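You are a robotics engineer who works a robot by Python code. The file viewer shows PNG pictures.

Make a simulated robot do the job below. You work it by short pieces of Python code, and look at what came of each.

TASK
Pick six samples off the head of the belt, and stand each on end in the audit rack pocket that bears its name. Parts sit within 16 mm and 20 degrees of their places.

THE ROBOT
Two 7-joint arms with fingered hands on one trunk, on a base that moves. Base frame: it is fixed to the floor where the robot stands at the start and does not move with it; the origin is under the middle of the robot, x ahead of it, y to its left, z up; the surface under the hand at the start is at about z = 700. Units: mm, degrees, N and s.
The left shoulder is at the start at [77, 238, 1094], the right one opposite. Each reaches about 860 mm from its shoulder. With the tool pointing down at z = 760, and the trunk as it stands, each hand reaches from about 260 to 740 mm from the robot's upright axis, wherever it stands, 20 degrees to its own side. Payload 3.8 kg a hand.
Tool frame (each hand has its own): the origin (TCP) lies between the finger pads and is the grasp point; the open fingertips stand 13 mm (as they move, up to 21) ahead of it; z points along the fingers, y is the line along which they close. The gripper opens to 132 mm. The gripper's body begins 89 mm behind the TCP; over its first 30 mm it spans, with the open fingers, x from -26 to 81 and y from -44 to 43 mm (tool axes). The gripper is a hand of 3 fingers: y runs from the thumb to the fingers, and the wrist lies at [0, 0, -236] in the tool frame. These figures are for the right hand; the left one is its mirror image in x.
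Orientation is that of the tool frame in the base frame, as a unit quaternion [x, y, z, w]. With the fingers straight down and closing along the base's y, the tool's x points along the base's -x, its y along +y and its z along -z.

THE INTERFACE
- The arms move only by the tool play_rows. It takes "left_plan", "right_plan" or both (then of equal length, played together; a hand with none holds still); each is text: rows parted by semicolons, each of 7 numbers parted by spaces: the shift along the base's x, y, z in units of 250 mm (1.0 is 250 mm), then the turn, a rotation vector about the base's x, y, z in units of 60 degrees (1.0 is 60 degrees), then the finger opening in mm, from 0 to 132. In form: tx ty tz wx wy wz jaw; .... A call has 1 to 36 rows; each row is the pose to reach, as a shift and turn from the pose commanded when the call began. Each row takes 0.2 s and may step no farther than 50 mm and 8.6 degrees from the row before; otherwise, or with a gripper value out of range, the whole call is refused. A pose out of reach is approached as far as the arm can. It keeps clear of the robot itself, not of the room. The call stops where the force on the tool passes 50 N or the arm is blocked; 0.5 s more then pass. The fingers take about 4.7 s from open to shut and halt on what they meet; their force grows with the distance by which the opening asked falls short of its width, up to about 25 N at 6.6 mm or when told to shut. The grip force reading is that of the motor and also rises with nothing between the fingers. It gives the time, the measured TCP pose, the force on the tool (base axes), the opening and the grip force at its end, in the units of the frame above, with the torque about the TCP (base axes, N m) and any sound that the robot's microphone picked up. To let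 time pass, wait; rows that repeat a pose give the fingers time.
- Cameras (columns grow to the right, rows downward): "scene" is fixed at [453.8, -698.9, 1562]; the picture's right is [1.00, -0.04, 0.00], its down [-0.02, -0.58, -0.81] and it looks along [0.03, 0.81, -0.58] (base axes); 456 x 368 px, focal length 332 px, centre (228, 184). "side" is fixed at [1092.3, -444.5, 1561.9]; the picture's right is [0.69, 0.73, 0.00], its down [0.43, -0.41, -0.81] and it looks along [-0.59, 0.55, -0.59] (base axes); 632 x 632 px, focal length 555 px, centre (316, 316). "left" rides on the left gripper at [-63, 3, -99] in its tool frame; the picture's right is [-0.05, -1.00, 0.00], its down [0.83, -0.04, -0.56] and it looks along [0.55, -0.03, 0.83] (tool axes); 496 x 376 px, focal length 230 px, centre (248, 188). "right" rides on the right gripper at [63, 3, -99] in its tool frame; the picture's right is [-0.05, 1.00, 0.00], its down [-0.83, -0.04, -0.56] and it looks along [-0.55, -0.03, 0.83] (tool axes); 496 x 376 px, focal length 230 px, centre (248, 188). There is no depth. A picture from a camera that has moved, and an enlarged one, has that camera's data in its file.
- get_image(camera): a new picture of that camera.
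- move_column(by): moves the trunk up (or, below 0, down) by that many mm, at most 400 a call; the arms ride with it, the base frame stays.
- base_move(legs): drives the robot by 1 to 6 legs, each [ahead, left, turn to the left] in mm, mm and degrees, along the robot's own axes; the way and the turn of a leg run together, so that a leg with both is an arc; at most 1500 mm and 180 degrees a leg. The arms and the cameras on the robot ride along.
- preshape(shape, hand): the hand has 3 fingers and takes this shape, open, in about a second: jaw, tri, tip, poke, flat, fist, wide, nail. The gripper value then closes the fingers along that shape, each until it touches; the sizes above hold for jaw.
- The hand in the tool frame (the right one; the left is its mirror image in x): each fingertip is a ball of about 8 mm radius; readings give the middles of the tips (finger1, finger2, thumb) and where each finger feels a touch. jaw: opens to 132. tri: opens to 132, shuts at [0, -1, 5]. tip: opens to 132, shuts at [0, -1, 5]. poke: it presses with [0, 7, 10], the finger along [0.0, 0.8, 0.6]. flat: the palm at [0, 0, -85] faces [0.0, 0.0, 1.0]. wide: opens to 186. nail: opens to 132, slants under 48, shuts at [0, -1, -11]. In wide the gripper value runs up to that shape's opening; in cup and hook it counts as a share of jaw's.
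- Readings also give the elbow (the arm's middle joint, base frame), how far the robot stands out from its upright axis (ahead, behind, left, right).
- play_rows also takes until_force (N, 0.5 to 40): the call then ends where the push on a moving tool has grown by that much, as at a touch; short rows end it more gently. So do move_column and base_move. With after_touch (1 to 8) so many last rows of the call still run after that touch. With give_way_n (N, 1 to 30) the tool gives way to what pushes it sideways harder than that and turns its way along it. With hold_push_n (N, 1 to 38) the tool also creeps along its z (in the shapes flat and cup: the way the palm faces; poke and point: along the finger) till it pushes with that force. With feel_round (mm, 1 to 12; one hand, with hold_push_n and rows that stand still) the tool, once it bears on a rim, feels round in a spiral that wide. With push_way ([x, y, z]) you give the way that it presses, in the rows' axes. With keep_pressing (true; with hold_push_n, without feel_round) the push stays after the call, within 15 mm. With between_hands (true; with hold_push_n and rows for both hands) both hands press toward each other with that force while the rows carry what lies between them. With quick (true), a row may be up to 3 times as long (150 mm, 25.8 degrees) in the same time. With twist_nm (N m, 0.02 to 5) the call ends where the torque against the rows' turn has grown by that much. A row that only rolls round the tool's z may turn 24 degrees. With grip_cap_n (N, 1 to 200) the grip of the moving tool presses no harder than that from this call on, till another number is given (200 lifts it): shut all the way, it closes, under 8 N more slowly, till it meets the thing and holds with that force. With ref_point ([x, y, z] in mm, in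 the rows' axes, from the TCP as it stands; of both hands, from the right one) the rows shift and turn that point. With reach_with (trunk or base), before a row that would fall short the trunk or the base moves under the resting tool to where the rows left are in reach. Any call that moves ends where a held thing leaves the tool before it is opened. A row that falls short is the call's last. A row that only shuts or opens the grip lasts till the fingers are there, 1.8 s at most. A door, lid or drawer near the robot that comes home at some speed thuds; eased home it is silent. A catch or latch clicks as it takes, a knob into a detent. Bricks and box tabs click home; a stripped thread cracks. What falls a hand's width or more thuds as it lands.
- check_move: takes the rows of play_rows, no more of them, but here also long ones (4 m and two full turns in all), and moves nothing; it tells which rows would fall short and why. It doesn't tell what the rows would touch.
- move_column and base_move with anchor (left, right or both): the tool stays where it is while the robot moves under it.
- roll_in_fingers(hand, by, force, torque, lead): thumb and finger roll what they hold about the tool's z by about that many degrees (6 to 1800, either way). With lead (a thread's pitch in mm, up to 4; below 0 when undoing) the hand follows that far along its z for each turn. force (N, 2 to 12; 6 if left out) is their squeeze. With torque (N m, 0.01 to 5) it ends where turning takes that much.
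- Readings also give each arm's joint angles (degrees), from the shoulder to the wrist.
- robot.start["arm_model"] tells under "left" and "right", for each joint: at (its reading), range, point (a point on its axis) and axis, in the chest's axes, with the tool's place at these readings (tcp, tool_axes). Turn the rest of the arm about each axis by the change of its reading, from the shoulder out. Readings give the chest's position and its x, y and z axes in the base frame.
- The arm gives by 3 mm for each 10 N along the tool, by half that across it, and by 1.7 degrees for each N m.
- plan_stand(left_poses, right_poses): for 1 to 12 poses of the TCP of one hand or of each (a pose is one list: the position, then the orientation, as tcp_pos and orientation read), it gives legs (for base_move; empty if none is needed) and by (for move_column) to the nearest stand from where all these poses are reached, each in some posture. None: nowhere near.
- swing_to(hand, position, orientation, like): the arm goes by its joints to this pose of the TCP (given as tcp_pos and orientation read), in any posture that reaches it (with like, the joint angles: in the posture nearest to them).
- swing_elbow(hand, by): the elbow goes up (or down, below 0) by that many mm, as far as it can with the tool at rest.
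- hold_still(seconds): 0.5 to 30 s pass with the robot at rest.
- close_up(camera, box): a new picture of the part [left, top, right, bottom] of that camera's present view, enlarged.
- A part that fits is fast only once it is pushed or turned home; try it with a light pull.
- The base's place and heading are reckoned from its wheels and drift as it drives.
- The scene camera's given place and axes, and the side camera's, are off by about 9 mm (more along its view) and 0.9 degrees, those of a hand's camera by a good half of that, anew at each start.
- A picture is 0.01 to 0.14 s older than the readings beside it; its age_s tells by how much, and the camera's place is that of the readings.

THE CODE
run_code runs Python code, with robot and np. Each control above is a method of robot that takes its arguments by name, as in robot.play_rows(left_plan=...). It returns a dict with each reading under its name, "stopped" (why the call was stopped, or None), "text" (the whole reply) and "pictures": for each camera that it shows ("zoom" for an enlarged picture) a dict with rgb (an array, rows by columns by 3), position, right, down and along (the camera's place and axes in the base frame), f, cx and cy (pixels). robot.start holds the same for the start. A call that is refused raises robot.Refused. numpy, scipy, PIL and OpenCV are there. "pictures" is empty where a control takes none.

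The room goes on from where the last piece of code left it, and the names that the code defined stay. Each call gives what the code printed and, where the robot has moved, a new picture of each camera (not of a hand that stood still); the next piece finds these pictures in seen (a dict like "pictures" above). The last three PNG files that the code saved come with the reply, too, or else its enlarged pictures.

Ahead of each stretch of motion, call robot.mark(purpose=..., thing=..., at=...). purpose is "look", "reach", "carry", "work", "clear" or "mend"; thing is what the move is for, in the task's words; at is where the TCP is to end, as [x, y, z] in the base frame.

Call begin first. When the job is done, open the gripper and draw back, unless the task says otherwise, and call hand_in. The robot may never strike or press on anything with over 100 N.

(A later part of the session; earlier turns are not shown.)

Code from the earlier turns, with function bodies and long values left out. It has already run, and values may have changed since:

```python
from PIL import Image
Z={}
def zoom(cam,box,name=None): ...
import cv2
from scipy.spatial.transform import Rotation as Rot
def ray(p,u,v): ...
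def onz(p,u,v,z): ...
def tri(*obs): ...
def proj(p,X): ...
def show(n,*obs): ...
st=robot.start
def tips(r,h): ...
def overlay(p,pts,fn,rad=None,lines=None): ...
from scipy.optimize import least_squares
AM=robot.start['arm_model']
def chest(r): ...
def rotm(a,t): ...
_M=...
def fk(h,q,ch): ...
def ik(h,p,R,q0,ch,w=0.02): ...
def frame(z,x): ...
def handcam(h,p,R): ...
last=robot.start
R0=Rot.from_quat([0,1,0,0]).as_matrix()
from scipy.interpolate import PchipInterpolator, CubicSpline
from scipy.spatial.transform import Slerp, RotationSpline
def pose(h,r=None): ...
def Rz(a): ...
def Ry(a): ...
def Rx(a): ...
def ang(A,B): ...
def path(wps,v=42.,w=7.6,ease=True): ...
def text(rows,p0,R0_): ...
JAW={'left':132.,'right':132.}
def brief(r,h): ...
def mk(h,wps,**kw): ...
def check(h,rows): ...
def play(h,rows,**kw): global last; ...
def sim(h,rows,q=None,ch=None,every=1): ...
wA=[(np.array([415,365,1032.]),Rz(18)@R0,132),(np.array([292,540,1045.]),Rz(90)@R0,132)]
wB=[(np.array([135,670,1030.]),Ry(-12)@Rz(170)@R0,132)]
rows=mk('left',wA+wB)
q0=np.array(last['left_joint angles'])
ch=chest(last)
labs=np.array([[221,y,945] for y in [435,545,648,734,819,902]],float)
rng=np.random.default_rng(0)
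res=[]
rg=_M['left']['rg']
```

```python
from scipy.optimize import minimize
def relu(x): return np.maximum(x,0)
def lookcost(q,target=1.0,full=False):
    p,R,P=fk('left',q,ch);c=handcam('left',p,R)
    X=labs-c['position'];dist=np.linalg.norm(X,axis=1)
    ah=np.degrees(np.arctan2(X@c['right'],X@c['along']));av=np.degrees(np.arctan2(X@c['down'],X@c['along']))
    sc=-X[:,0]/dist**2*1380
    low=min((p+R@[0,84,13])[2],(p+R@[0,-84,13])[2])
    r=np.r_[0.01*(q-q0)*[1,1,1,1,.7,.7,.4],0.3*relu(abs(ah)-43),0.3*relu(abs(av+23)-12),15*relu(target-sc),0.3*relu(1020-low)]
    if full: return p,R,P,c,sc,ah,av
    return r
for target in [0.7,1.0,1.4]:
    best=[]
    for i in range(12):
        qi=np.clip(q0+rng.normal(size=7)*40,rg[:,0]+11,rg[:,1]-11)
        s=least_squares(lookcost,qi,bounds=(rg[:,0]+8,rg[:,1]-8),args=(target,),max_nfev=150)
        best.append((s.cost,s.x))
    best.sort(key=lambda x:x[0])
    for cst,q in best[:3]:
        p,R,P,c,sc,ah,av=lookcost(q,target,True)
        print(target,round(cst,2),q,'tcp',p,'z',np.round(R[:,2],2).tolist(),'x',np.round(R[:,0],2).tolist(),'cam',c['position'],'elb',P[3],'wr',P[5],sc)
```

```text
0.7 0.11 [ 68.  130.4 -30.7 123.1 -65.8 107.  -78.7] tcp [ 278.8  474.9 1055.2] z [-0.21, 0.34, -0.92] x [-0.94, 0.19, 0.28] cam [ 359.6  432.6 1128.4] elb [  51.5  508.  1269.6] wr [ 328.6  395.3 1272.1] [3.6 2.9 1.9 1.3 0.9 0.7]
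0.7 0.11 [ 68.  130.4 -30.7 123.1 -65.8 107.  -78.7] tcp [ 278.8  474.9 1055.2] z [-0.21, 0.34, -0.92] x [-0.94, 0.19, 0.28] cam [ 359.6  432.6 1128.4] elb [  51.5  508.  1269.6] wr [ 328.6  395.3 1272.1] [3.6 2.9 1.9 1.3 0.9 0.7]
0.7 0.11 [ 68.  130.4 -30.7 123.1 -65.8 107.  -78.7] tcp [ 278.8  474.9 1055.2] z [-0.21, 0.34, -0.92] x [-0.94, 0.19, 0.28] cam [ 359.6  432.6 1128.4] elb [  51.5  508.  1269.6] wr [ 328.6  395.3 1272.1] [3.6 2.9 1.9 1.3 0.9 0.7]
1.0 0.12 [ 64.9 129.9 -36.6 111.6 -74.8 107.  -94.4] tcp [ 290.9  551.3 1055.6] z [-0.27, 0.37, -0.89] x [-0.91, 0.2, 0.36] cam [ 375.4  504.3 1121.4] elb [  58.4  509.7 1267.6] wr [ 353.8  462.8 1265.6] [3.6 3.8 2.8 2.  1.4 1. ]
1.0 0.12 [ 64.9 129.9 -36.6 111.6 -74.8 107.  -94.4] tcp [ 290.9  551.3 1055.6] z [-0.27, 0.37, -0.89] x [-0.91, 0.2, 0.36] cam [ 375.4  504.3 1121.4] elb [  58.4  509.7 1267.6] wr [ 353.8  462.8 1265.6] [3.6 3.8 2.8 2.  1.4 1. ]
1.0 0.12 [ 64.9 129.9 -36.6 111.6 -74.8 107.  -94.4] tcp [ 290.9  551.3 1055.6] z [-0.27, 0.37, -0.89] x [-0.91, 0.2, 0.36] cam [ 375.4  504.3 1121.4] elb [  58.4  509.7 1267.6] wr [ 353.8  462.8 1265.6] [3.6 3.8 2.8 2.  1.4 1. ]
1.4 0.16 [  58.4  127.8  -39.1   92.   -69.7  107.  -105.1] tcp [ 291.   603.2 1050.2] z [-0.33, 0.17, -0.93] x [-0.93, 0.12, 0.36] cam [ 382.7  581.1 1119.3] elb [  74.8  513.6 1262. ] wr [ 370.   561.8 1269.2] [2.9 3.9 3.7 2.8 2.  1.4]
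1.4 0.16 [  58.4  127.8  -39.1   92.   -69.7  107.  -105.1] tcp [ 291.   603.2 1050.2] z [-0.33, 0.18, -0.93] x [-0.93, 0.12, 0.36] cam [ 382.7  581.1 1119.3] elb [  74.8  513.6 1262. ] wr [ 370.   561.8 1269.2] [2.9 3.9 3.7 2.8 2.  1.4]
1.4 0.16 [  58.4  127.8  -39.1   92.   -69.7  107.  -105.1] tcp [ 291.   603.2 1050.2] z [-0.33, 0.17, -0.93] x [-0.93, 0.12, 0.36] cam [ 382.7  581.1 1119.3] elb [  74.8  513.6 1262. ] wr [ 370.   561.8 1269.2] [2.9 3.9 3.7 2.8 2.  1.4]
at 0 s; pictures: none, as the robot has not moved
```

```python
def lookcost(q,target=1.0,full=False):
    p,R,P=fk('left',q,ch);c=handcam('left',p,R)
    X=labs-c['position'];dist=np.linalg.norm(X,axis=1)
    ah=np.degrees(np.arctan2(X@c['right'],X@c['along']));av=np.degrees(np.arctan2(X@c['down'],X@c['along']))
    sc=X[:,0]/dist**2*1380
    low=min((p+R@[0,84,13])[2],(p+R@[0,-84,13])[2])
    r=np.r_[0.01*(q-q0)*[1,1,1,1,.7,.7,.4],0.3*relu(abs(ah)-43),0.3*relu(abs(av+23)-12),15*relu(target-sc),0.3*relu(1020-low)]
    if full: return p,R,P,c,sc,ah,av
    return r
for target in [0.6,1.0,1.4]:
    best=[]
    for i in range(14):
        qi=np.clip(q0+rng.normal(size=7)*40+[-30,0,30,0,0,-30,80],rg[:,0]+11,rg[:,1]-11)
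        s=least_squares(lookcost,qi,bounds=(rg[:,0]+8,rg[:,1]-8),args=(target,),max_nfev=150)
        best.append((s.cost,s.x))
    best.sort(key=lambda x:x[0]);pc=-1
    for cst,q in best[:10]:
        if abs(cst-pc)<0.01: continue
        pc=cst
        p,R,P,c,sc,ah,av=lookcost(q,target,True)
        print(target,round(cst,2),q,'tcp',p,'z',np.round(R[:,2],2).tolist(),'x',np.round(R[:,0],2).tolist(),'cam',c['position'],'elb',P[3],'wr',P[5],sc)
```

```text
0.6 0.32 [ 84.2 139.  -58.8  80.8 -68.5 107.   53.3] tcp [ 217.8  670.7 1116.7] z [-0.08, 0.09, -0.99] x [0.98, -0.15, -0.09] cam [ 163.   668.6 1220. ] elb [  -7.   502.6 1259.8] wr [ 236.3  650.4 1351.5] [0.6 0.8 1.  1.  0.8 0.6]
0.6 0.72 [ 161.6   44.8  -10.3  136.    10.5  107.  -106.8] tcp [  42.7  260.9 1172.8] z [0.27, 0.31, -0.91] x [0.96, -0.03, 0.27] cam [ -44.1  229.4 1244.5] elb [ 261.6  285.6 1379. ] wr [ -20.8  187.3 1388.2] [1.8 1.4 1.1 0.9 0.7 0.6]
0.6 1.04 [  50.4  -14.6 -106.5  136.   -10.4   97.    -9.5] tcp [  -5.8  206.4 1085.7] z [0.13, 0.92, 0.36] x [0.87, -0.28, 0.41] cam [ -72.   133.9 1022. ] elb [156.4 105.7 806.3] wr [ -37.3  -12.2 1001.4] [2.2 1.6 1.1 0.9 0.7 0.6]
0.6 1.3 [ -32.3   33.8 -105.7  135.    16.2  105.5  -12.1] tcp [  25.8  195.7 1018.7] z [0.88, 0.46, 0.1] x [0.09, 0.04, -1.0] cam [ -67.8  149.9 1071.9] elb [-211.8  381.3  956. ] wr [-182.5   86.3  995.9] [2.2 1.6 1.1 0.9 0.7 0.6]
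0.6 1.34 [ 63.1 139.  103.9 135.8  22.2 107.   -7.8] tcp [ -30.   266.2 1073.1] z [0.52, 0.29, -0.8] x [-0.78, 0.54, -0.32] cam [ -31.4  206.  1173.4] elb [ -22.7  462.5 1303.8] wr [-154.   196.9 1262.1] [2.1 1.5 1.1 0.9 0.7 0.6]
1.0 0.42 [ 91.4 139.  -72.6  68.3 -61.9 107.   43. ] tcp [ 180.4  700.2 1087.1] z [0.02, -0.11, -0.99] x [0.99, -0.1, 0.03] cam [ 115.6  713.8 1183.6] elb [ -15.6  510.7 1240.7] wr [ 176.1  725.4 1322.1] [1.  1.5 2.  2.1 1.8 1.4]
1.0 0.96 [162.   57.9  28.8 133.   43.  107.  -87.2] tcp [  39.   424.7 1132.1] z [0.42, 0.17, -0.89] x [0.9, 0.02, 0.43] cam [ -59.4  403.6 1191.9] elb [ 236.8  373.5 1361.5] wr [ -61.5  383.7 1342.2] [2.8 2.4 1.9 1.6 1.2 1. ]
1.0 1.34 [  70.1  139.  -122.9   50.4   16.2   97.1  157.5] tcp [ 114.9  737.7 1049.6] z [0.59, -0.26, -0.77] x [-0.73, 0.24, -0.64] cam [ 103.8  750.8 1165.3] elb [  -7.1  502.2 1260.3] wr [ -24.2  799.4 1230.6] [1.  1.5 2.2 2.6 2.4 1.9]
1.0 1.69 [ -8.5  27.2 119.7 115.  -75.4 105.8  59.7] tcp [  82.8  610.3 1025. ] z [0.91, 0.14, -0.39] x [0.38, 0.06, 0.92] cam [ -30.7  590.3 1004.9] elb [-116.   410.7  868.9] wr [-132.9  578.1 1116.2] [3.8 5.  4.9 4.  2.9 2.1]
1.0 1.82 [ 153.4   52.    29.4  136.  -112.   -98.9  114.2] tcp [  25.8  510.7 1177.6] z [0.19, 0.63, -0.75] x [0.88, 0.22, 0.41] cam [ -47.3  432.4 1224.5] elb [ 279.4  346.9 1342.6] wr [ -19.   362.  1355.9] [2.5 2.3 1.9 1.5 1.2 1. ]
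1.0 7.2 [ -58.    63.6 -107.3  136.    20.8  107.  -164. ] tcp [ -31.   237.1 1029.4] z [0.89, 0.2, -0.41] x [0.39, 0.16, 0.91] cam [-142.1  204.5 1012.7] elb [-171.9  480.  1142.5] wr [-241.1  189.4 1126.5] [2.6 2.  1.5 1.2 1.  0.8]
1.0 10.62 [ -58.    50.4 -114.4  136.    15.9  107.   164. ] tcp [ -21.5  213.5 1050.9] z [0.85, 0.35, -0.4] x [0.48, -0.17, 0.86] cam [-134.2  186.6 1035. ] elb [-220.8  428.2 1124.9] wr [-221.4  129.8 1145.4] [2.5 1.9 1.4 1.1 0.9 0.8]
1.0 17.78 [162.  -15.   -7.9 136.   24.2  71.3 -46.4] tcp [ -57.1  310.3 1246.3] z [0.05, 0.94, -0.33] x [0.86, 0.14, 0.5] cam [-114.   208.2 1245.5] elb [ 209.4  -15.4 1282. ] wr [ -67.9   87.9 1325.5] [1.8 1.5 1.2 1.  0.8 0.7]
1.4 0.68 [ 95.5 139.  -93.   43.8 -39.9 107.   11.4] tcp [ 124.8  739.6 1071.5] z [0.35, -0.27, -0.9] x [0.9, -0.16, 0.4] cam [  32.9  773.1 1135.6] elb [ -21.2  517.  1223.3] wr [  42.6  802.9 1284. ] [1.4 2.1 3.  3.5 3.5 2.9]
1.4 1.13 [162.   63.9  47.2 114.2  59.1 107.  -69.5] tcp [  48.7  547.4 1127. ] z [0.42, 0.1, -0.9] x [0.9, -0.01, 0.43] cam [ -50.   535.  1188.5] elb [ 225.   409.8 1344.4] wr [ -51.7  523.2 1339.6] [2.6 2.8 2.6 2.2 1.8 1.4]
1.4 10.13 [-57.3  -1.3  56.8 134.1  -1.5  33.1 -21.1] tcp [ 109.6  548.7 1011.3] z [0.93, 0.35, 0.11] x [-0.1, -0.04, 0.99] cam [ 25.4 513.8 938. ] elb [-272.7  218.3 1028.3] wr [-110.3  466.   985.6] [6.1 6.9 4.8 3.1 2.1 1.4]
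1.4 17.97 [  55.2  139.   139.   122.    32.1  107.  -136.3] tcp [ -92.3  330.6 1043.8] z [0.66, 0.11, -0.74] x [0.74, -0.18, 0.64] cam [-204.9  328.6 1075.7] elb [ -12.1  465.9 1304.8] wr [-249.3  305.3 1218.8] [2.8 2.4 2.  1.6 1.3 1.1]
1.4 24.79 [ 43.4 139.  139.  125.9  54.8 107.  164. ] tcp [-148.7  389.5 1068.1] z [0.28, 0.48, -0.83] x [0.49, -0.82, -0.31] cam [-209.1  392.4 1168.2] elb [  16.4  457.4 1322.2] wr [-213.9  275.4 1264.7] [2.5 2.3 2.  1.7 1.4 1.2]
1.4 28.35 [ 59.9 139.  139.  108.7  71.2 107.  -37.5] tcp [-216.2  478.7 1047.3] z [0.32, 0.52, -0.79] x [0.08, 0.82, 0.57] cam [-249.8  375.2 1090.1] elb [ -22.1  469.6 1296.5] wr [-291.7  355.8 1234.5] [2.6 2.4 2.  1.7 1.5 1.2]
at 0 s; pictures: none, as the robot has not moved
```

```python
wA=[(np.array([415,365,1035.]),Rz(18)@R0,132),(np.array([292,545,1055.]),Rz(90)@R0,132)]
wB=[(np.array([180,705,1065.]),Rz(170)@R0,132)]
rows=mk('left',wA+wB);check('left',rows)
```

```text
24 rows: every row is in reach
left fingertips at the last pose, as now bent (base frame): [[155.0, 633.0, 1059.0], [179.0, 629.0, 1059.0], [193.0, 777.0, 1060.0]]
at 0 s; pictures: scene, side
```

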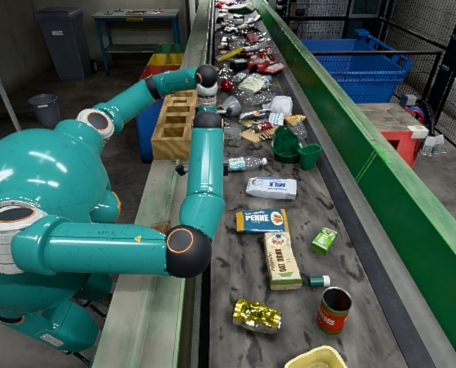

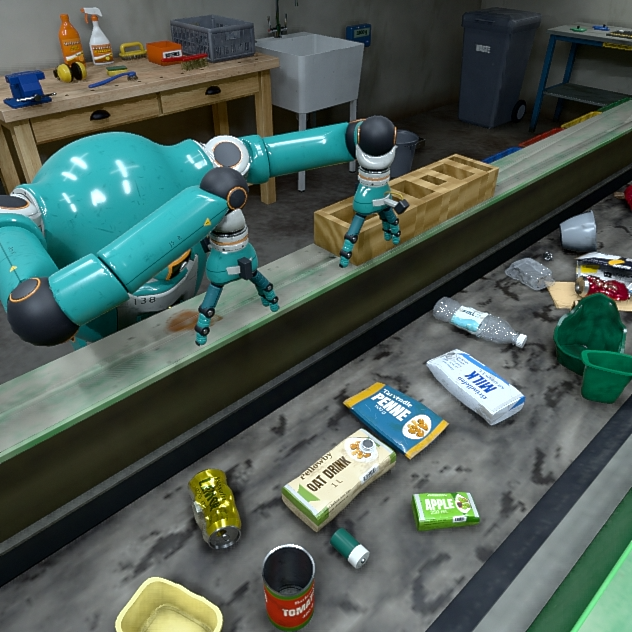

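```python
robot.mark(purpose='look',thing='audit rack pockets and their names',at=[292,545,1055])
r=play('left',mk('left',wA))
L1=r
```

```text
t 3.3 stopped: None | pos [ 292.7  541.7 1054.2] z [0.006, -0.003, -1.0] x [0.003, -1.0, 0.003] | F [0.0, 0.4, 0.0] T [-0.02, 0.03, -0.02] gap 132.0 grip 0.0
  q [77.2, 140.5, -54.8, 106.1, -55.0, 89.3, -4.7] elbow [-5.8, 494.6, 1276.2] chest [35.3, -0.4, 1096.4] base [4.6, 0.4, -0.1]
   left joints allow a turn about the tool's z of [170.0, -180.0]
at 3 s; pictures: scene, left, side
```

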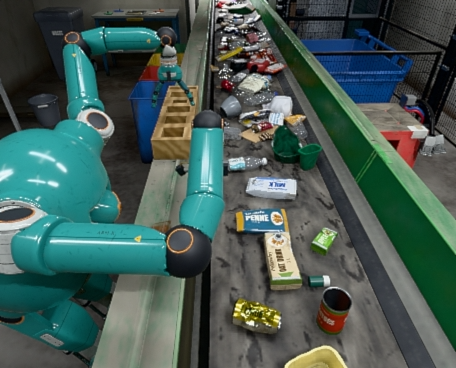

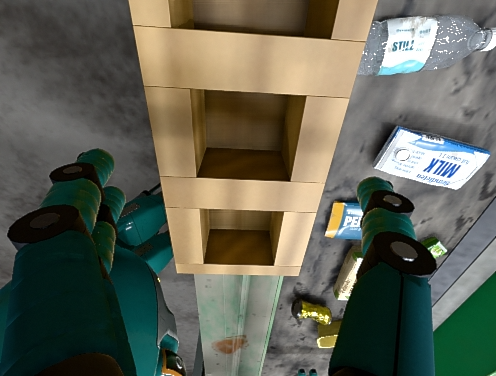

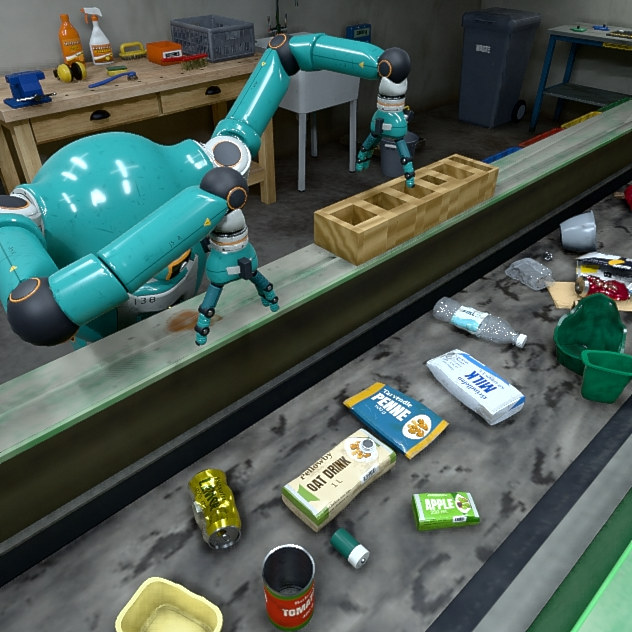

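```python
Z['l1']=seen['left']
zoom('left',[140,130,340,282],'l1_a')
zoom('left',[115,0,385,205],'l1_b')
zoom('side',[310,165,420,275],'s_racknear')
```

```text
at 3 s; pictures: 025_zoom.png, 026_zoom.png, 027_zoom.png
```

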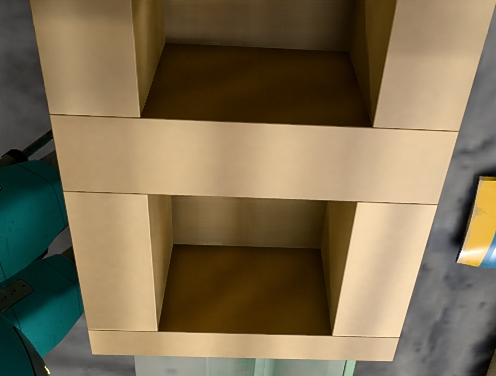

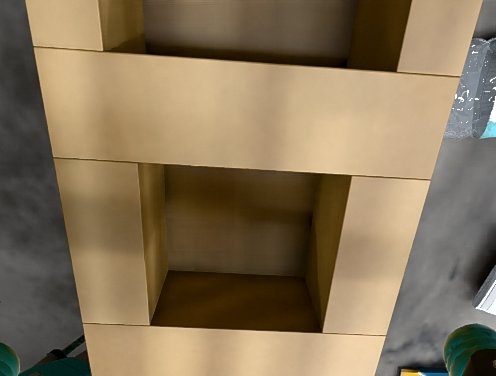

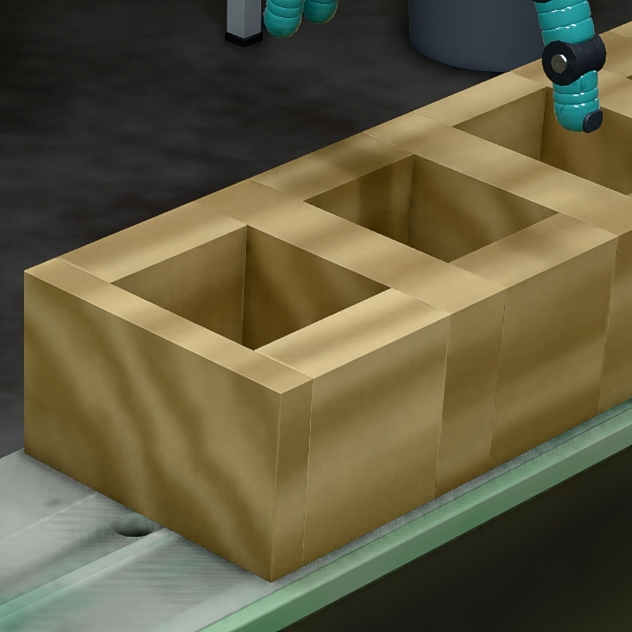

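```python
zoom('left',[350,0,496,110],'l1_bot')
zoom('left',[366,108,496,206],'l1_milk')
zoom('scene',[135,82,225,162],'c_rack2')
```

```text
at 3 s; pictures: 028_zoom.png, 029_zoom.png, 030_zoom.png
```

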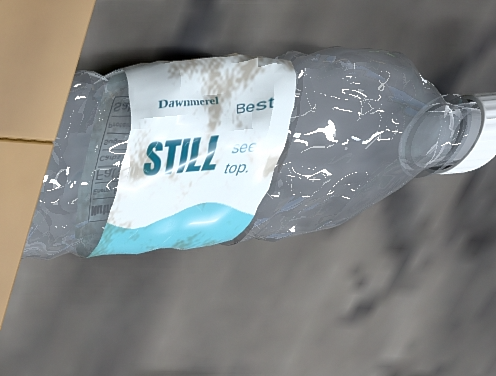

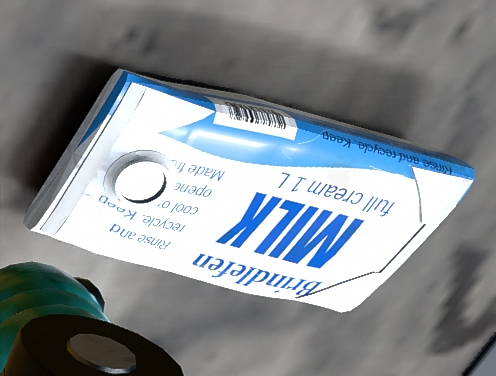

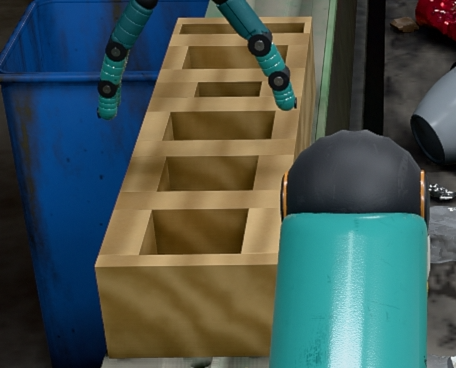

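```python
zoom('side',[345,120,425,200],'s_lt1')
zoom('scene',[145,75,205,120],'c_lt1')
robot.mark(purpose='look',thing='names on the audit rack pockets',at=[180,705,1065])
r=play('left',mk('left',wB))
L2=r
```

```text
t 6.2 stopped: None | pos [ 179.1  705.6 1063.4] z [-0.003, -0.01, -1.0] x [0.984, -0.179, -0.001] | F [0.0, -0.3, -0.7] T [0.02, -0.02, 0.04] gap 132.0 grip 0.0
  q [71.5, 144.9, -74.9, 76.6, -49.6, 89.2, 34.4] elbow [-16.1, 481.9, 1288.9] chest [35.3, -0.4, 1096.4] base [4.6, 0.4, -0.1]
   left joints allow a turn about the tool's z of [210.0, -140.0]
at 6 s; pictures: scene, left, side, 031_zoom.png, 032_zoom.png
```

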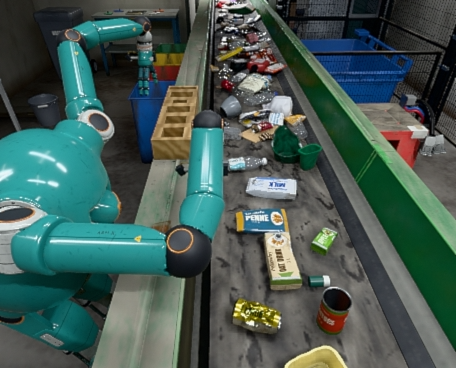

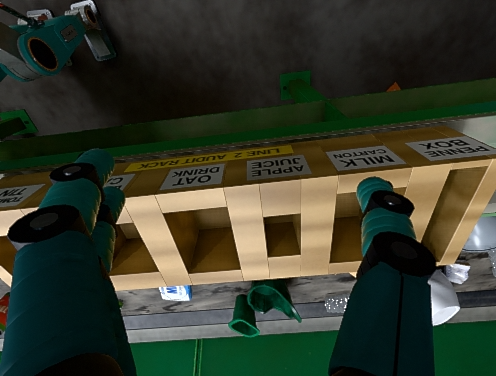

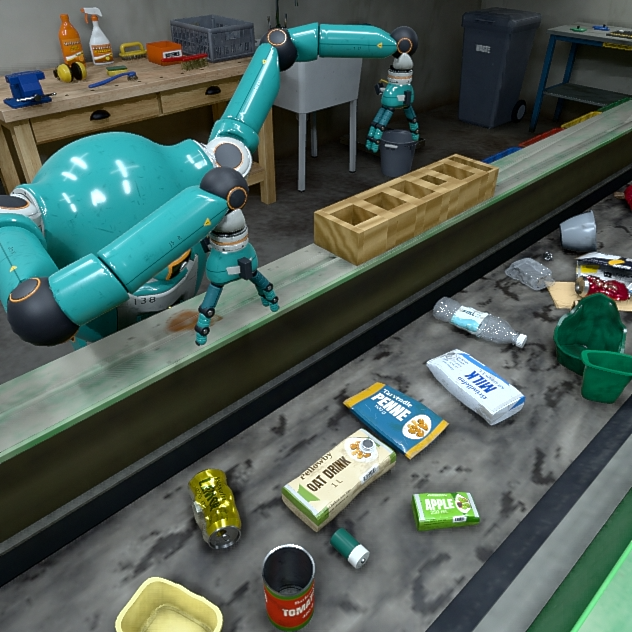

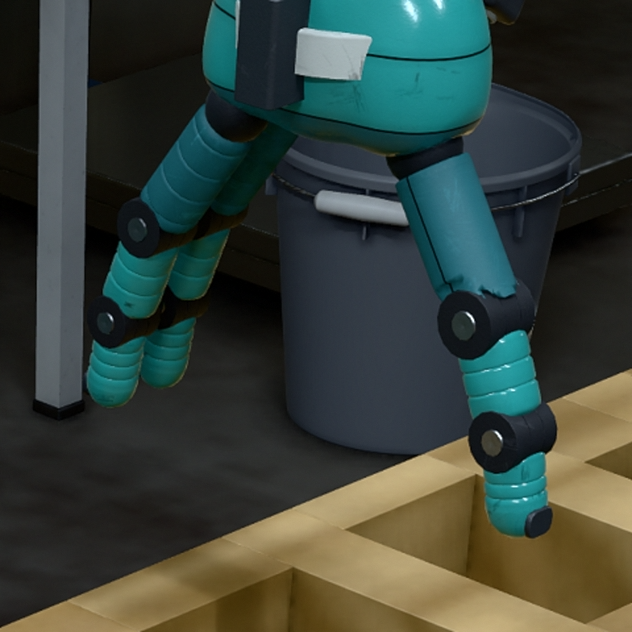

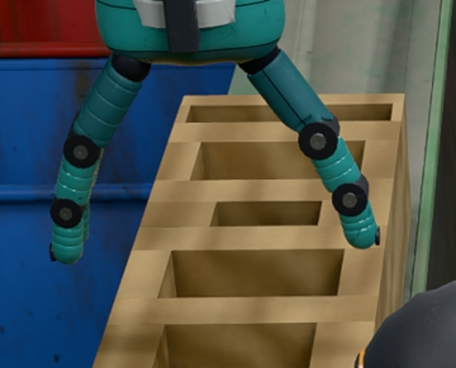

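```python
Z['l2']=seen['left']
p=zoom('left',[0,130,145,240],'l2_a')
def rect(p,o,ex,ey,W,H,s):
    gx,gy=np.meshgrid(np.arange(int(W*s))/s,np.arange(int(H*s))/s)
    X=np.array(o,float)+gx[...,None]*np.array(ex,float)+gy[...,None]*np.array(ey,float)
    uv=(proj(p,X)-0.5).astype(np.float32)
    return cv2.remap(np.ascontiguousarray(p['rgb']),uv[...,0],uv[...,1],cv2.INTER_CUBIC)
Image.fromarray(rect(p,[221,620,995],[0,-1,0],[0,0,-1],260,100,3.5)).save('a.png')
p=zoom('left',[140,140,340,292],'l2_b');Image.fromarray(p['rgb']).save('b.png')
p=zoom('left',[296,125,496,277],'l2_c');Image.fromarray(p['rgb']).save('c.png')
zoom('side',[355,85,435,165],'s_lt2');zoom('scene',[120,60,180,105],'c_lt2');zoom('side',[360,140,470,250],'s_rackmid');zoom('scene',[150,80,210,128],'c_rack3');
```

```text
at 6 s; pictures: a.png, b.png, c.png
```

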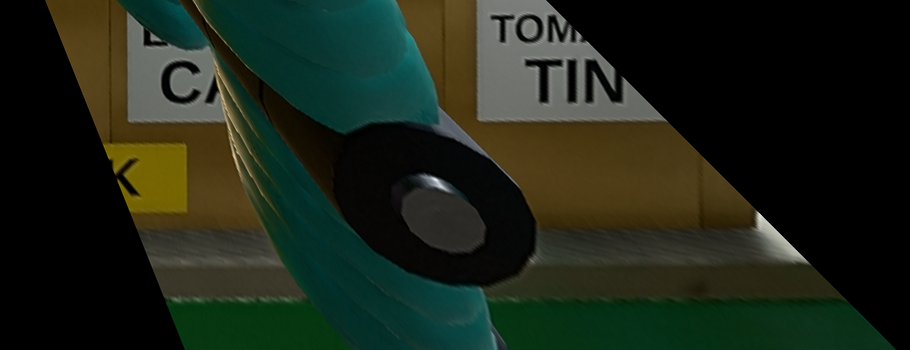

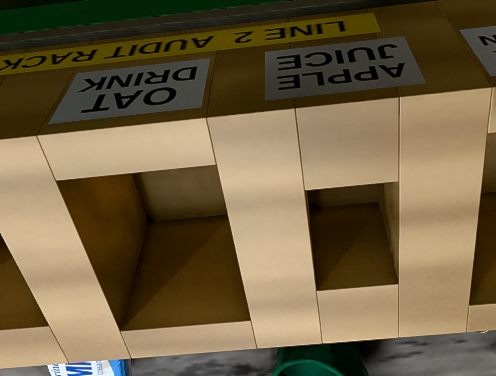

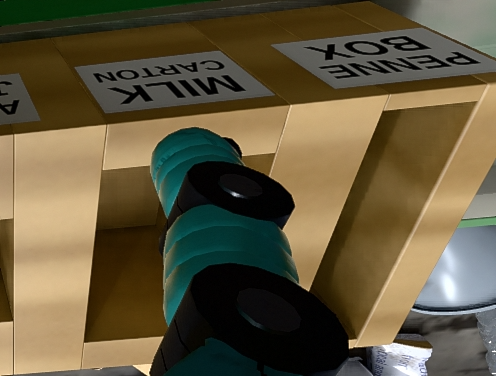

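```python
def sv(k,fn,s=1):
    im=Image.fromarray(Z[k]['rgb'] if isinstance(k,str) else k['rgb'])
    if s!=1: im=im.resize((int(im.width*s),int(im.height*s)),Image.BICUBIC)
    im.save(fn)
sv('s_lt2','a.png');sv('s_rackmid','b.png');sv('c_rack3','c.png',2)
```

```text
at 6 s; pictures: a.png, b.png, c.png
```

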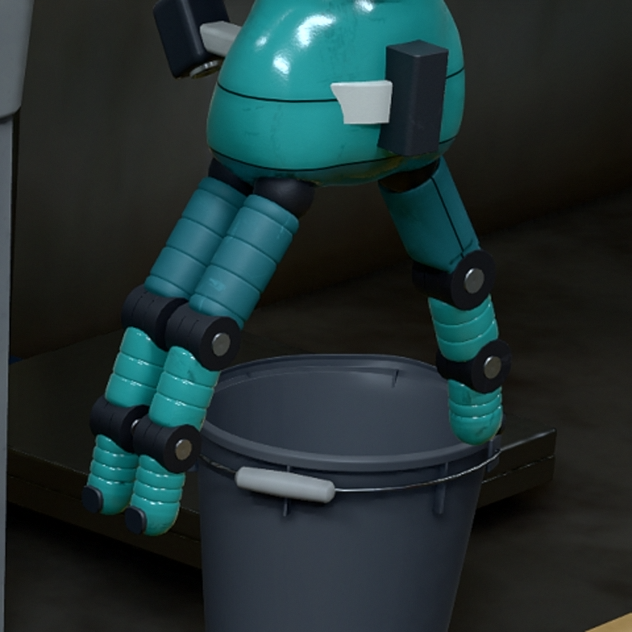

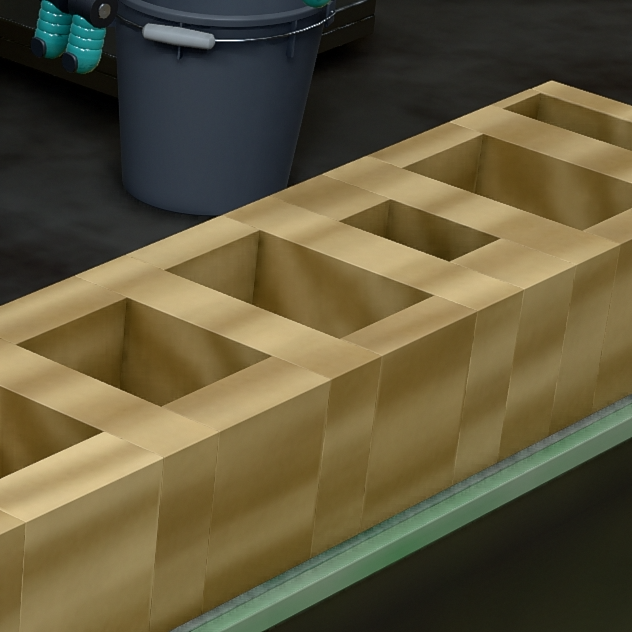

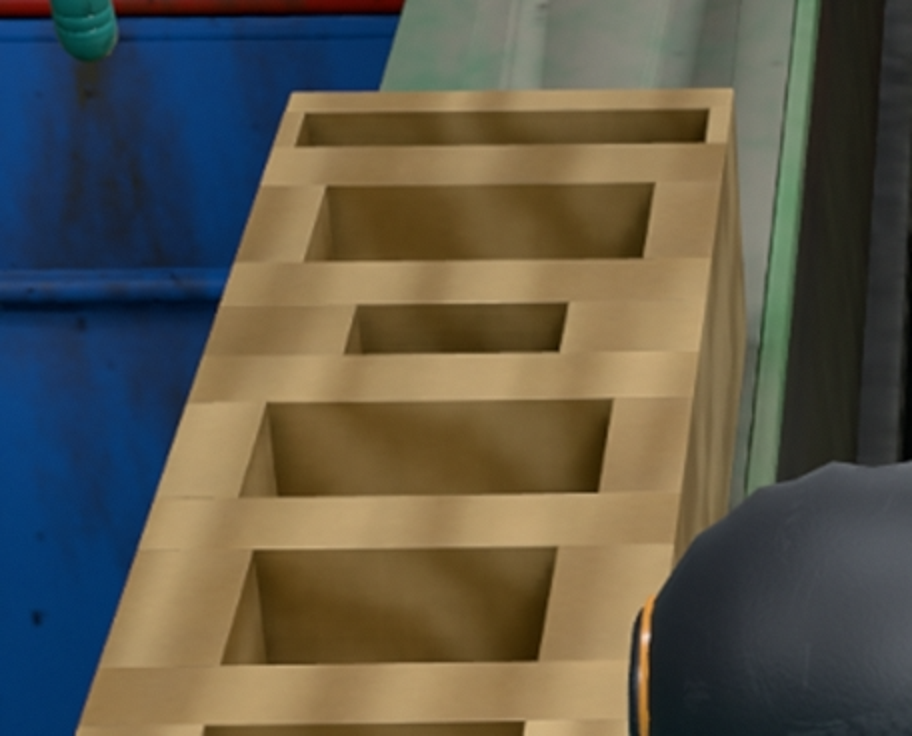

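```python
CAMOF=lambda k:{'s':'side','c':'scene','l':'left','r':'right'}[k[0]]
OBS=[];KN={}
def add(k,s=1,**pts):
    for n,(u,v) in pts.items(): OBS.append((k,n,u/s+0.5/s,v/s+0.5/s))
add('s_racknear',rack_ln=(24,271),rack_hn=(281,393),p1_ln=(111,283),p1_lf=(247,225),p1_hf=(391,287),p1_hn=(254,350),p2_ln=(303,201),p2_lf=(413,154),p2_hf=(559,212),p2_hn=(448,263),rackb_ln=(24,452),rackb_hn=(272,582))
add('s_rackmid',p3_ln=(165,270),p3_lf=(259,230),p3_hf=(435,295),p3_hn=(341,338),p4_ln=(339,221),p4_lf=(389,199),p4_hf=(501,238),p4_hn=(451,261))
add('s_rackfar',rack_lf=(322,138),rack_hf=(571,218),p6_lf=(309,151),p6_hf=(539,224),p6_hn=(503,240),p6_ln=(274,166),p5_lf=(253,192),p5_hf=(435,252),p5_hn=(354,288),p5_ln=(174,225))
add('c_rack3',2,rack_lf=(291,92),rack_hf=(733,88),p6_lf=(305,113),p6_hf=(708,109),p6_hn=(705,142),p6_ln=(295,146),p5_lf=(326,186),p5_hf=(655,182),p5_hn=(643,257),p5_ln=(304,261),p4_lf=(357,305),p4_hf=(568,302),p4_hn=(560,351),p4_ln=(344,354),p3_lf=(267,403),p3_hf=(613,399),p3_hn=(598,492),p3_ln=(238,497),p2_lf=(253,550),p2_hf=(557,547),p2_hn=(538,660),p2_ln=(220,665))
add('c_rack2',rack_ln=(95,267),p1_ln=(139,255),p1_hn=(242,253),p1_hf=(248,208),p1_lf=(152,210),rackb_ln=(107,357))
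add('l1_a',p1_lf=(148,194),p1_hf=(357,202),p1_ln=(157,331),p1_hn=(333,336),rack_ln=(92,354),rack_hn=(393,361))
add('l1_b',p3_ln=(103,51),p3_hn=(397,72),p2_lf=(138,162),p2_hf=(351,175),p2_ln=(150,325),p2_hn=(322,333))
add('l2_b',p3_ln=(56,180),p3_lf=(216,165),p3_hf=(251,320),p3_hn=(121,330),p4_ln=(305,190),p4_lf=(398,181),p4_hf=(398,284),p4_hn=(316,291))
add('l2_c',p5_ln=(102,170),p5_hn=(84,342),p5_lf=(276,152),p6_ln=(383,110),p6_lf=(479,101),p6_hf=(359,342))
add('l_rack',rack_ln=(329,341),rack_hn=(305,190),rackb_hn=(337,74))
add('s_a',pen1=(37,364),pen2=(130,308),pen3=(327,422),pen4=(221,520),milks=(331,230))
add('c_a',pen1=(124,335),pen2=(120,268),pen3=(299,254),pen4=(318,339),milks=(186,150))
add('r_c',pen1=(132,70),pen2=(298,61),pen4=(65,294))
add('s_b',oats=(538,119),tin=(323,463),bat=(527,438));add('c_b',oats=(179,59),tin=(348,240));add('r_b',oats=(347,166));add('r_a',tin=(201,333))
add('l1_milk',milks=(140,183))
OBS=[o for o in OBS if o[1]!='bat']
def addtips(k,r,h,uvs,s=1):
    T=tips(r,h);pr=proj(Z[k],T)
    for uv in uvs:
        uv=np.array(uv)/s
        i=np.argmin(np.linalg.norm(pr-uv,axis=1));n='%s_%.1f_%d'%(h,r['time_s'],i);KN[n]=T[i];OBS.append((k,n,uv[0]+.5,uv[1]+.5))
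addtips('s_lt',st,'left',[(522,327),(455,297),(112,503)]);addtips('s_rt',st,'right',[(497,248),(554,284),(77,497)])
addtips('s_lt1',L1,'left',[(112,381),(163,364),(513,508)]);addtips('c_lt1',L1,'left',[(360,232)])
KN['f']=tips(L1,'left')[1];OBS.append(('c_lt1','f',67.5,247.5))
addtips('s_lt2',L2,'left',[(109,492),(154,511),(475,418)])
CAMS=['side','scene','left','right'];CAL={c:np.zeros(6) for c in CAMS}
def cor(p,cam,e=None):
    e=CAL[cam] if e is None else e
    B=np.c_[p['right'],p['down'],p['along']];B2=B@Rot.from_rotvec(np.radians(e[3:])).as_matrix()
    q=dict(p);q['position']=p['position']+B@e[:3];q['right'],q['down'],q['along']=B2.T;return q
def C(k): return cor(Z[k],CAMOF(k))
def ba(verbose=True):
    global PT
    names=sorted({o[1] for o in OBS if o[1] not in KN})
    X0=np.array([tri(*[(C(k),u,v) for k,n_,u,v in OBS if n_==n])[0] for n in names])
    def f(x):
        E=dict(zip(CAMS,x[:24].reshape(4,6)));P=dict(zip(names,x[24:].reshape(-1,3)));P.update(KN)
        cc={k:cor(Z[k],CAMOF(k),E[CAMOF(k)]) for k in {o[0] for o in OBS}};r=[]
        for k,n,u,v in OBS:
            c=cc[k];d=(P[n]-c['position'])@c['along']
            r.append((proj(c,P[n])-[u,v])*d/c['f']/(1.0 if n in KN else 0.6))
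        pri=[E[c]/(np.array([6,6,9,.6,.6,.6])*(1 if c in('side','scene') else .55)) for c in CAMS]
        return np.r_[np.concatenate(r),np.concatenate(pri)]
    s=least_squares(f,np.r_[np.concatenate([CAL[c] for c in CAMS]),X0.ravel()],loss='soft_l1',f_scale=1.5)
    for c,e in zip(CAMS,s.x[:24].reshape(4,6)): CAL[c]=e;print(c,np.round(e,2).tolist())
    PT=dict(zip(names,s.x[24:].reshape(-1,3)))
    rr=s.fun[:2*len(OBS)].reshape(-1,2);print('rms',rr.std())
    for o,e in zip(OBS,rr):
        if np.linalg.norm(e)>2.2: print('  big',o,e)
    if verbose:
        for n in names: print(n,PT[n])
ba()
```

```text
side [-2.11, -3.36, -1.42, -0.22, 0.21, -0.01]
scene [4.12, 1.84, 7.4, -0.24, -0.05, -0.03]
left [3.28, -4.34, -5.34, 0.3, 0.26, 0.44]
right [3.82, -2.67, -0.76, 0.1, 0.12, -0.14]
rms 0.5007182825039496
milks [609.  432.7 753.3]
oats [657.6 100.8 758.8]
p1_hf [336.3 472.4 985.5]
p1_hn [336.5 391.8 985.7]
p1_lf [255.9 472.8 985. ]
p1_ln [255.2 392.7 985.3]
p2_hf [337.9 578.4 985.1]
p2_hn [337.6 506.6 985.6]
p2_lf [256.1 579.1 985. ]
p2_ln [255.7 507.6 985.4]
p3_hf [347.8 679.1 985.3]
p3_hn [347.3 612.8 985.6]
p3_lf [249.3 679.3 985.4]
p3_ln [248.4 613.4 985.6]
p4_hf [330.7 751.7 985.5]
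p4_hn [330.7 713.3 985.7]
p4_lf [267.8 752.  985.3]
p4_ln [267.7 713.9 985.4]
p5_hf [351.7 852.  984.6]
p5_hn [351.2 786.3 985.4]
p5_lf [248.7 851.5 984.9]
p5_ln [248.7 787.  985.4]
p6_hf [366.4 917.4 985.1]
p6_hn [366.  887.  984.7]
p6_lf [235.3 917.8 984.9]
p6_ln [235.6 886.1 985. ]
pen1 [524.3 175.7 715.5]
pen2 [526.6 283.  708.1]
pen3 [716.  285.5 720.1]
pen4 [714.4 166.2 710.3]
rack_hf [373.5 934.1 985.3]
rack_hn [367.9 373.6 985.4]
rack_lf [229.2 936.3 985.1]
rack_ln [223.3 374.3 985. ]
rackb_hn [368.2 373.5 901.8]
rackb_ln [221.5 376.6 900.5]
tin [ 762.2 -184.9  808.5]
at 6 s; pictures: none, as the robot has not moved
```

```python
def zat(k,u,v,xy):
    o,d=ray(C(k),u+.5,v+.5);t=((np.array(xy[:2])-o[:2])@d[:2])/(d[:2]@d[:2]);return o+t*d
print('p1',zat('l1_a',173,244,PT['p1_ln']),zat('l1_a',320,248,PT['p1_hn']))
print('p2',zat('l1_b',168,270,PT['p2_ln']),zat('l1_b',304,277,PT['p2_hn']))
print('p3',zat('l2_b',148,222,PT['p3_hn']))
print('p4',zat('l2_b',318,207,PT['p4_hn']),zat('l2_b',380,202,PT['p4_hf']))
print('p5',zat('l2_c',97,229,PT['p5_hn']+[0,22,0]))
POC={i:np.mean([PT['p%d_%s'%(i,s)] for s in('ln','lf','hn','hf')],0) for i in range(1,7)};print(POC)
zoom('side',[340,362,452,474],'s_pen');zoom('scene',[230,196,294,246],'c_pen');zoom('right',[320,125,450,228],'r_pen')
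sv('s_pen','a.png',1.5);sv('c_pen','b.png',2);sv('r_pen','c.png',2)
```

```text
p1 [255.1 392.7 928.3] [335.8 391.6 927.1]
p2 [255.5 507.7 921.7] [337.5 506.6 921.3]
p3 [347.3 612.9 907.8]
p4 [330.7 718.2 927.5] [330.5 752.6 928.7]
p5 [348.3 815.4 909.2]
{1: array([296. , 432.4, 985.4]), 2: array([296.8, 542.9, 985.3]), 3: array([298.2, 646.1, 985.5]), 4: array([299.2, 732.7, 985.5]), 5: array([300.1, 819.2, 985. ]), 6: array([300.8, 902.1, 984.9])}
at 6 s; pictures: a.png, b.png, c.png
```

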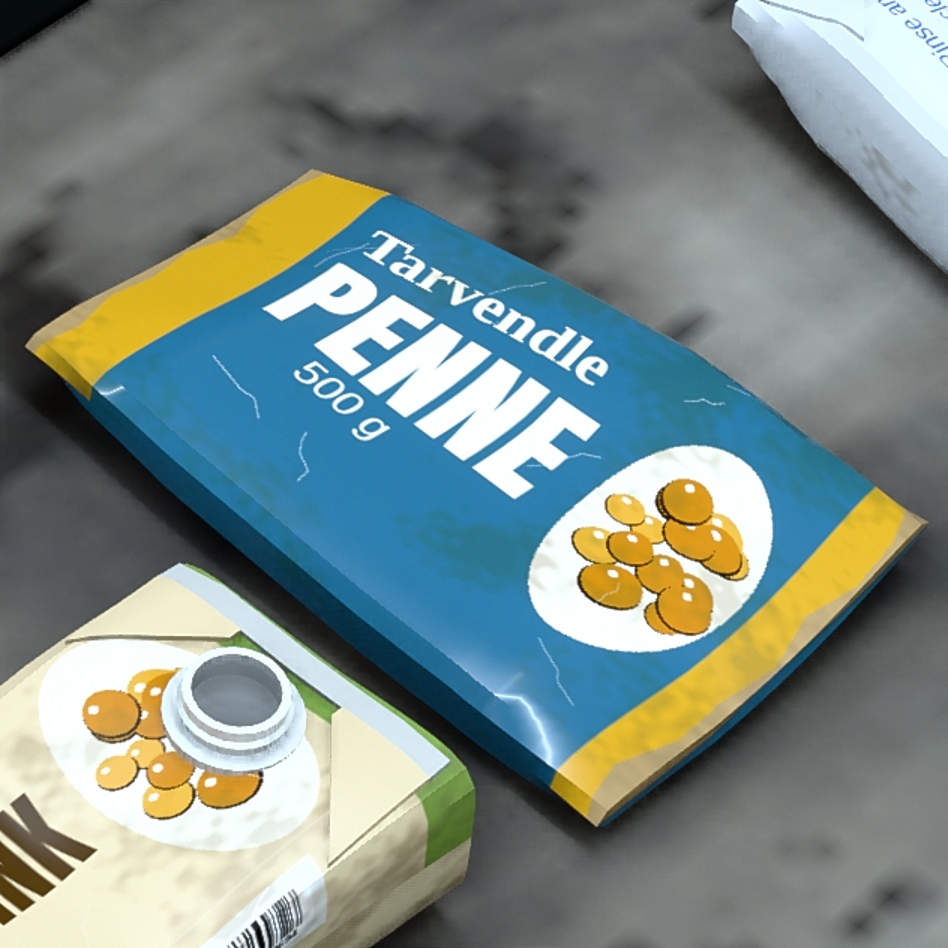

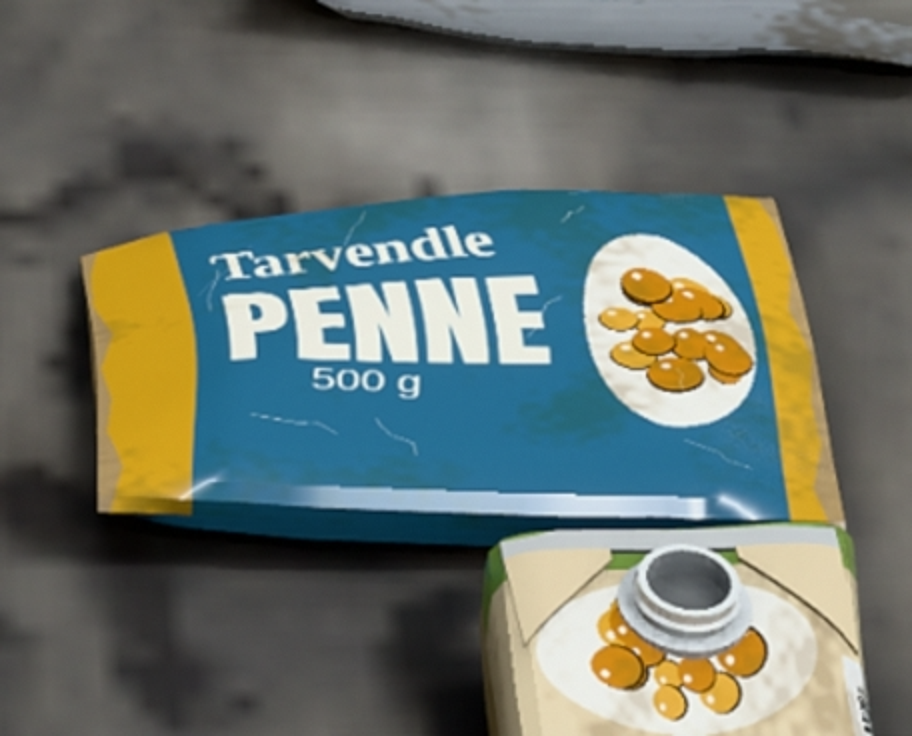

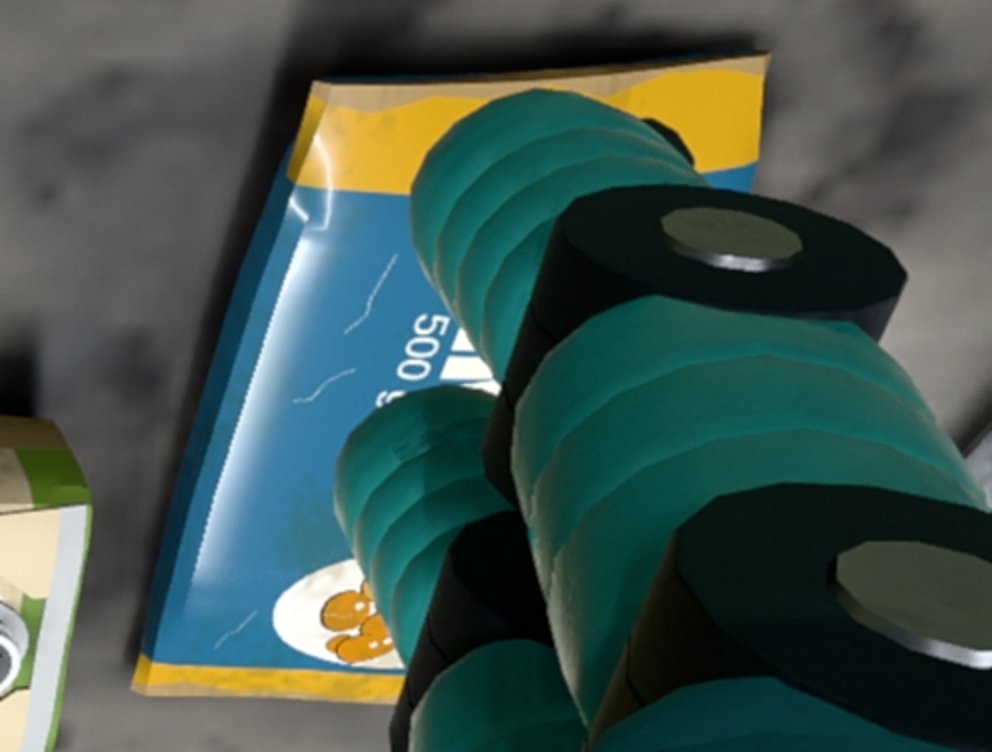

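```python
zoom('side',[420,332,530,442],'s_milk');zoom('scene',[240,163,304,213],'c_milk')
sv('s_milk','a.png',1.5);sv('c_milk','b.png',2);sv('l1_milk','c.png',2)
```

```text
at 6 s; pictures: a.png, b.png, c.png
```

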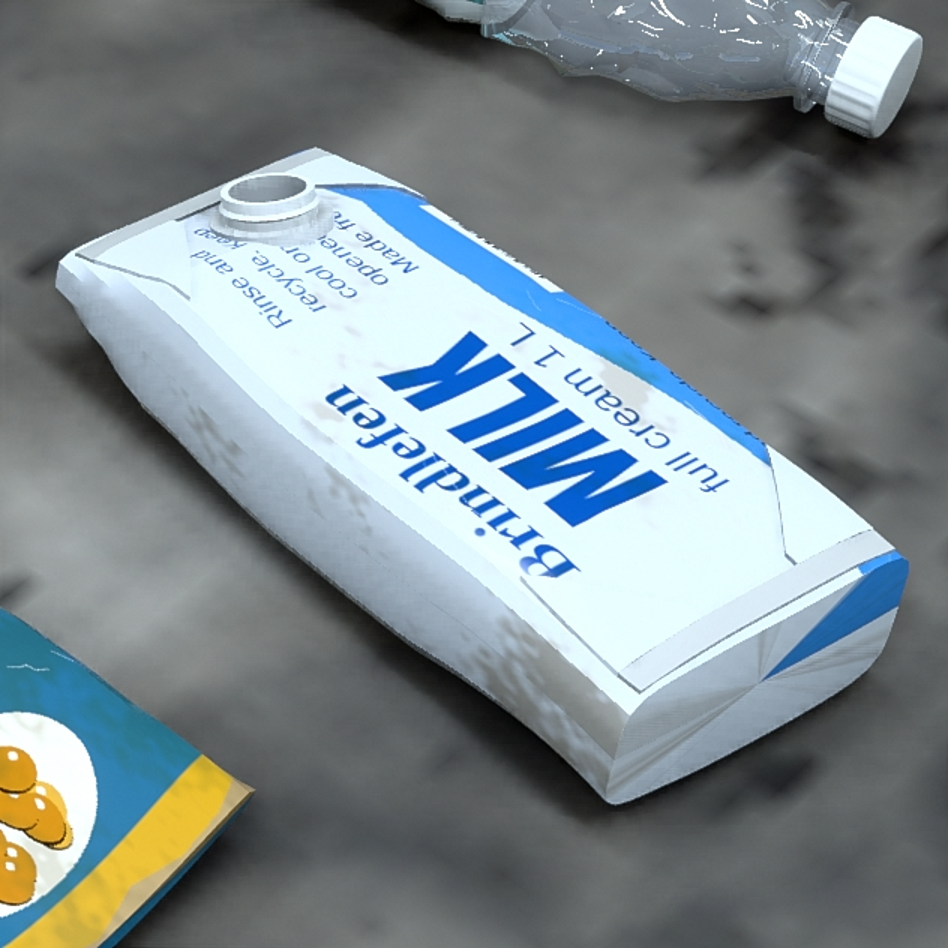

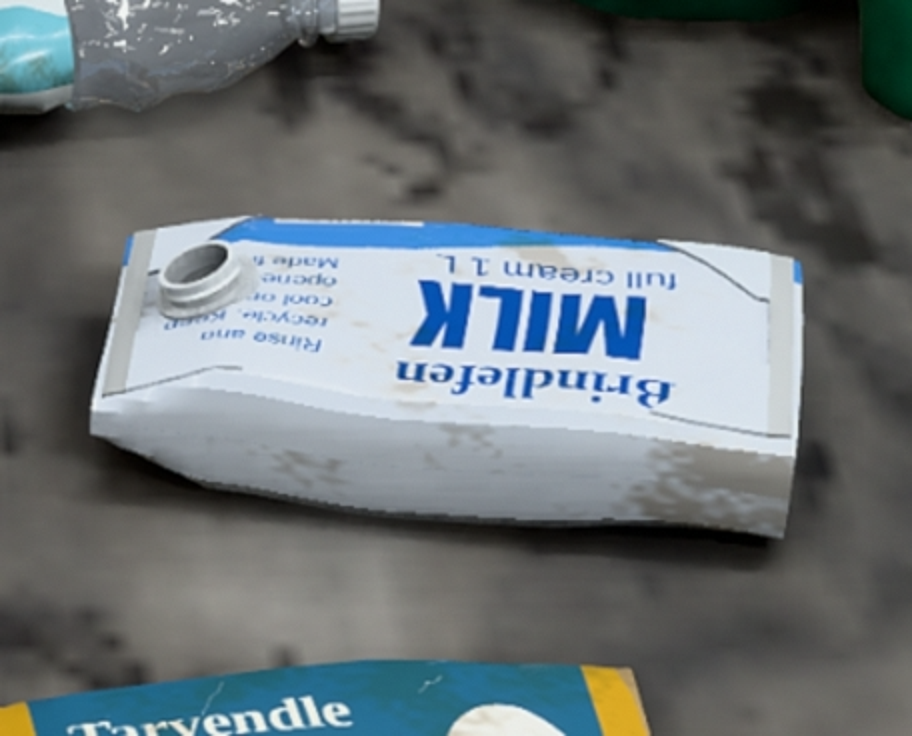

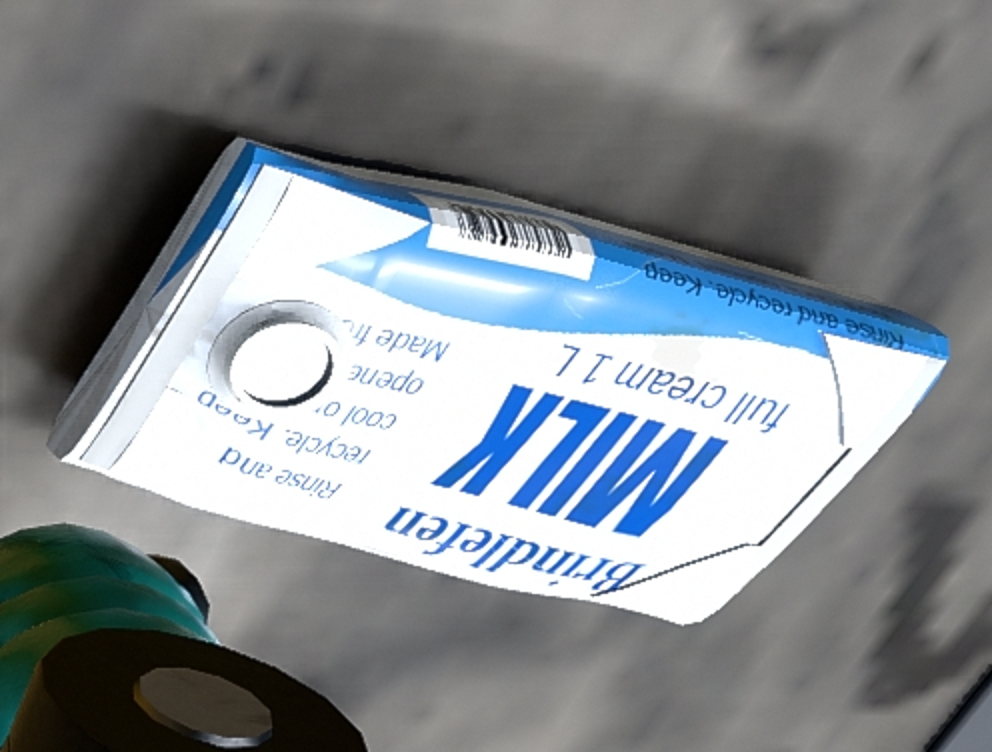

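```python
zoom('side',[402,466,492,556],'s_app');zoom('scene',[300,221,348,260],'c_app');zoom('right',[272,230,344,285],'r_app')
sv('s_app','a.png',1.5);sv('c_app','b.png',2);sv('r_app','c.png',2)
```

```text
at 6 s; pictures: a.png, b.png, c.png
```

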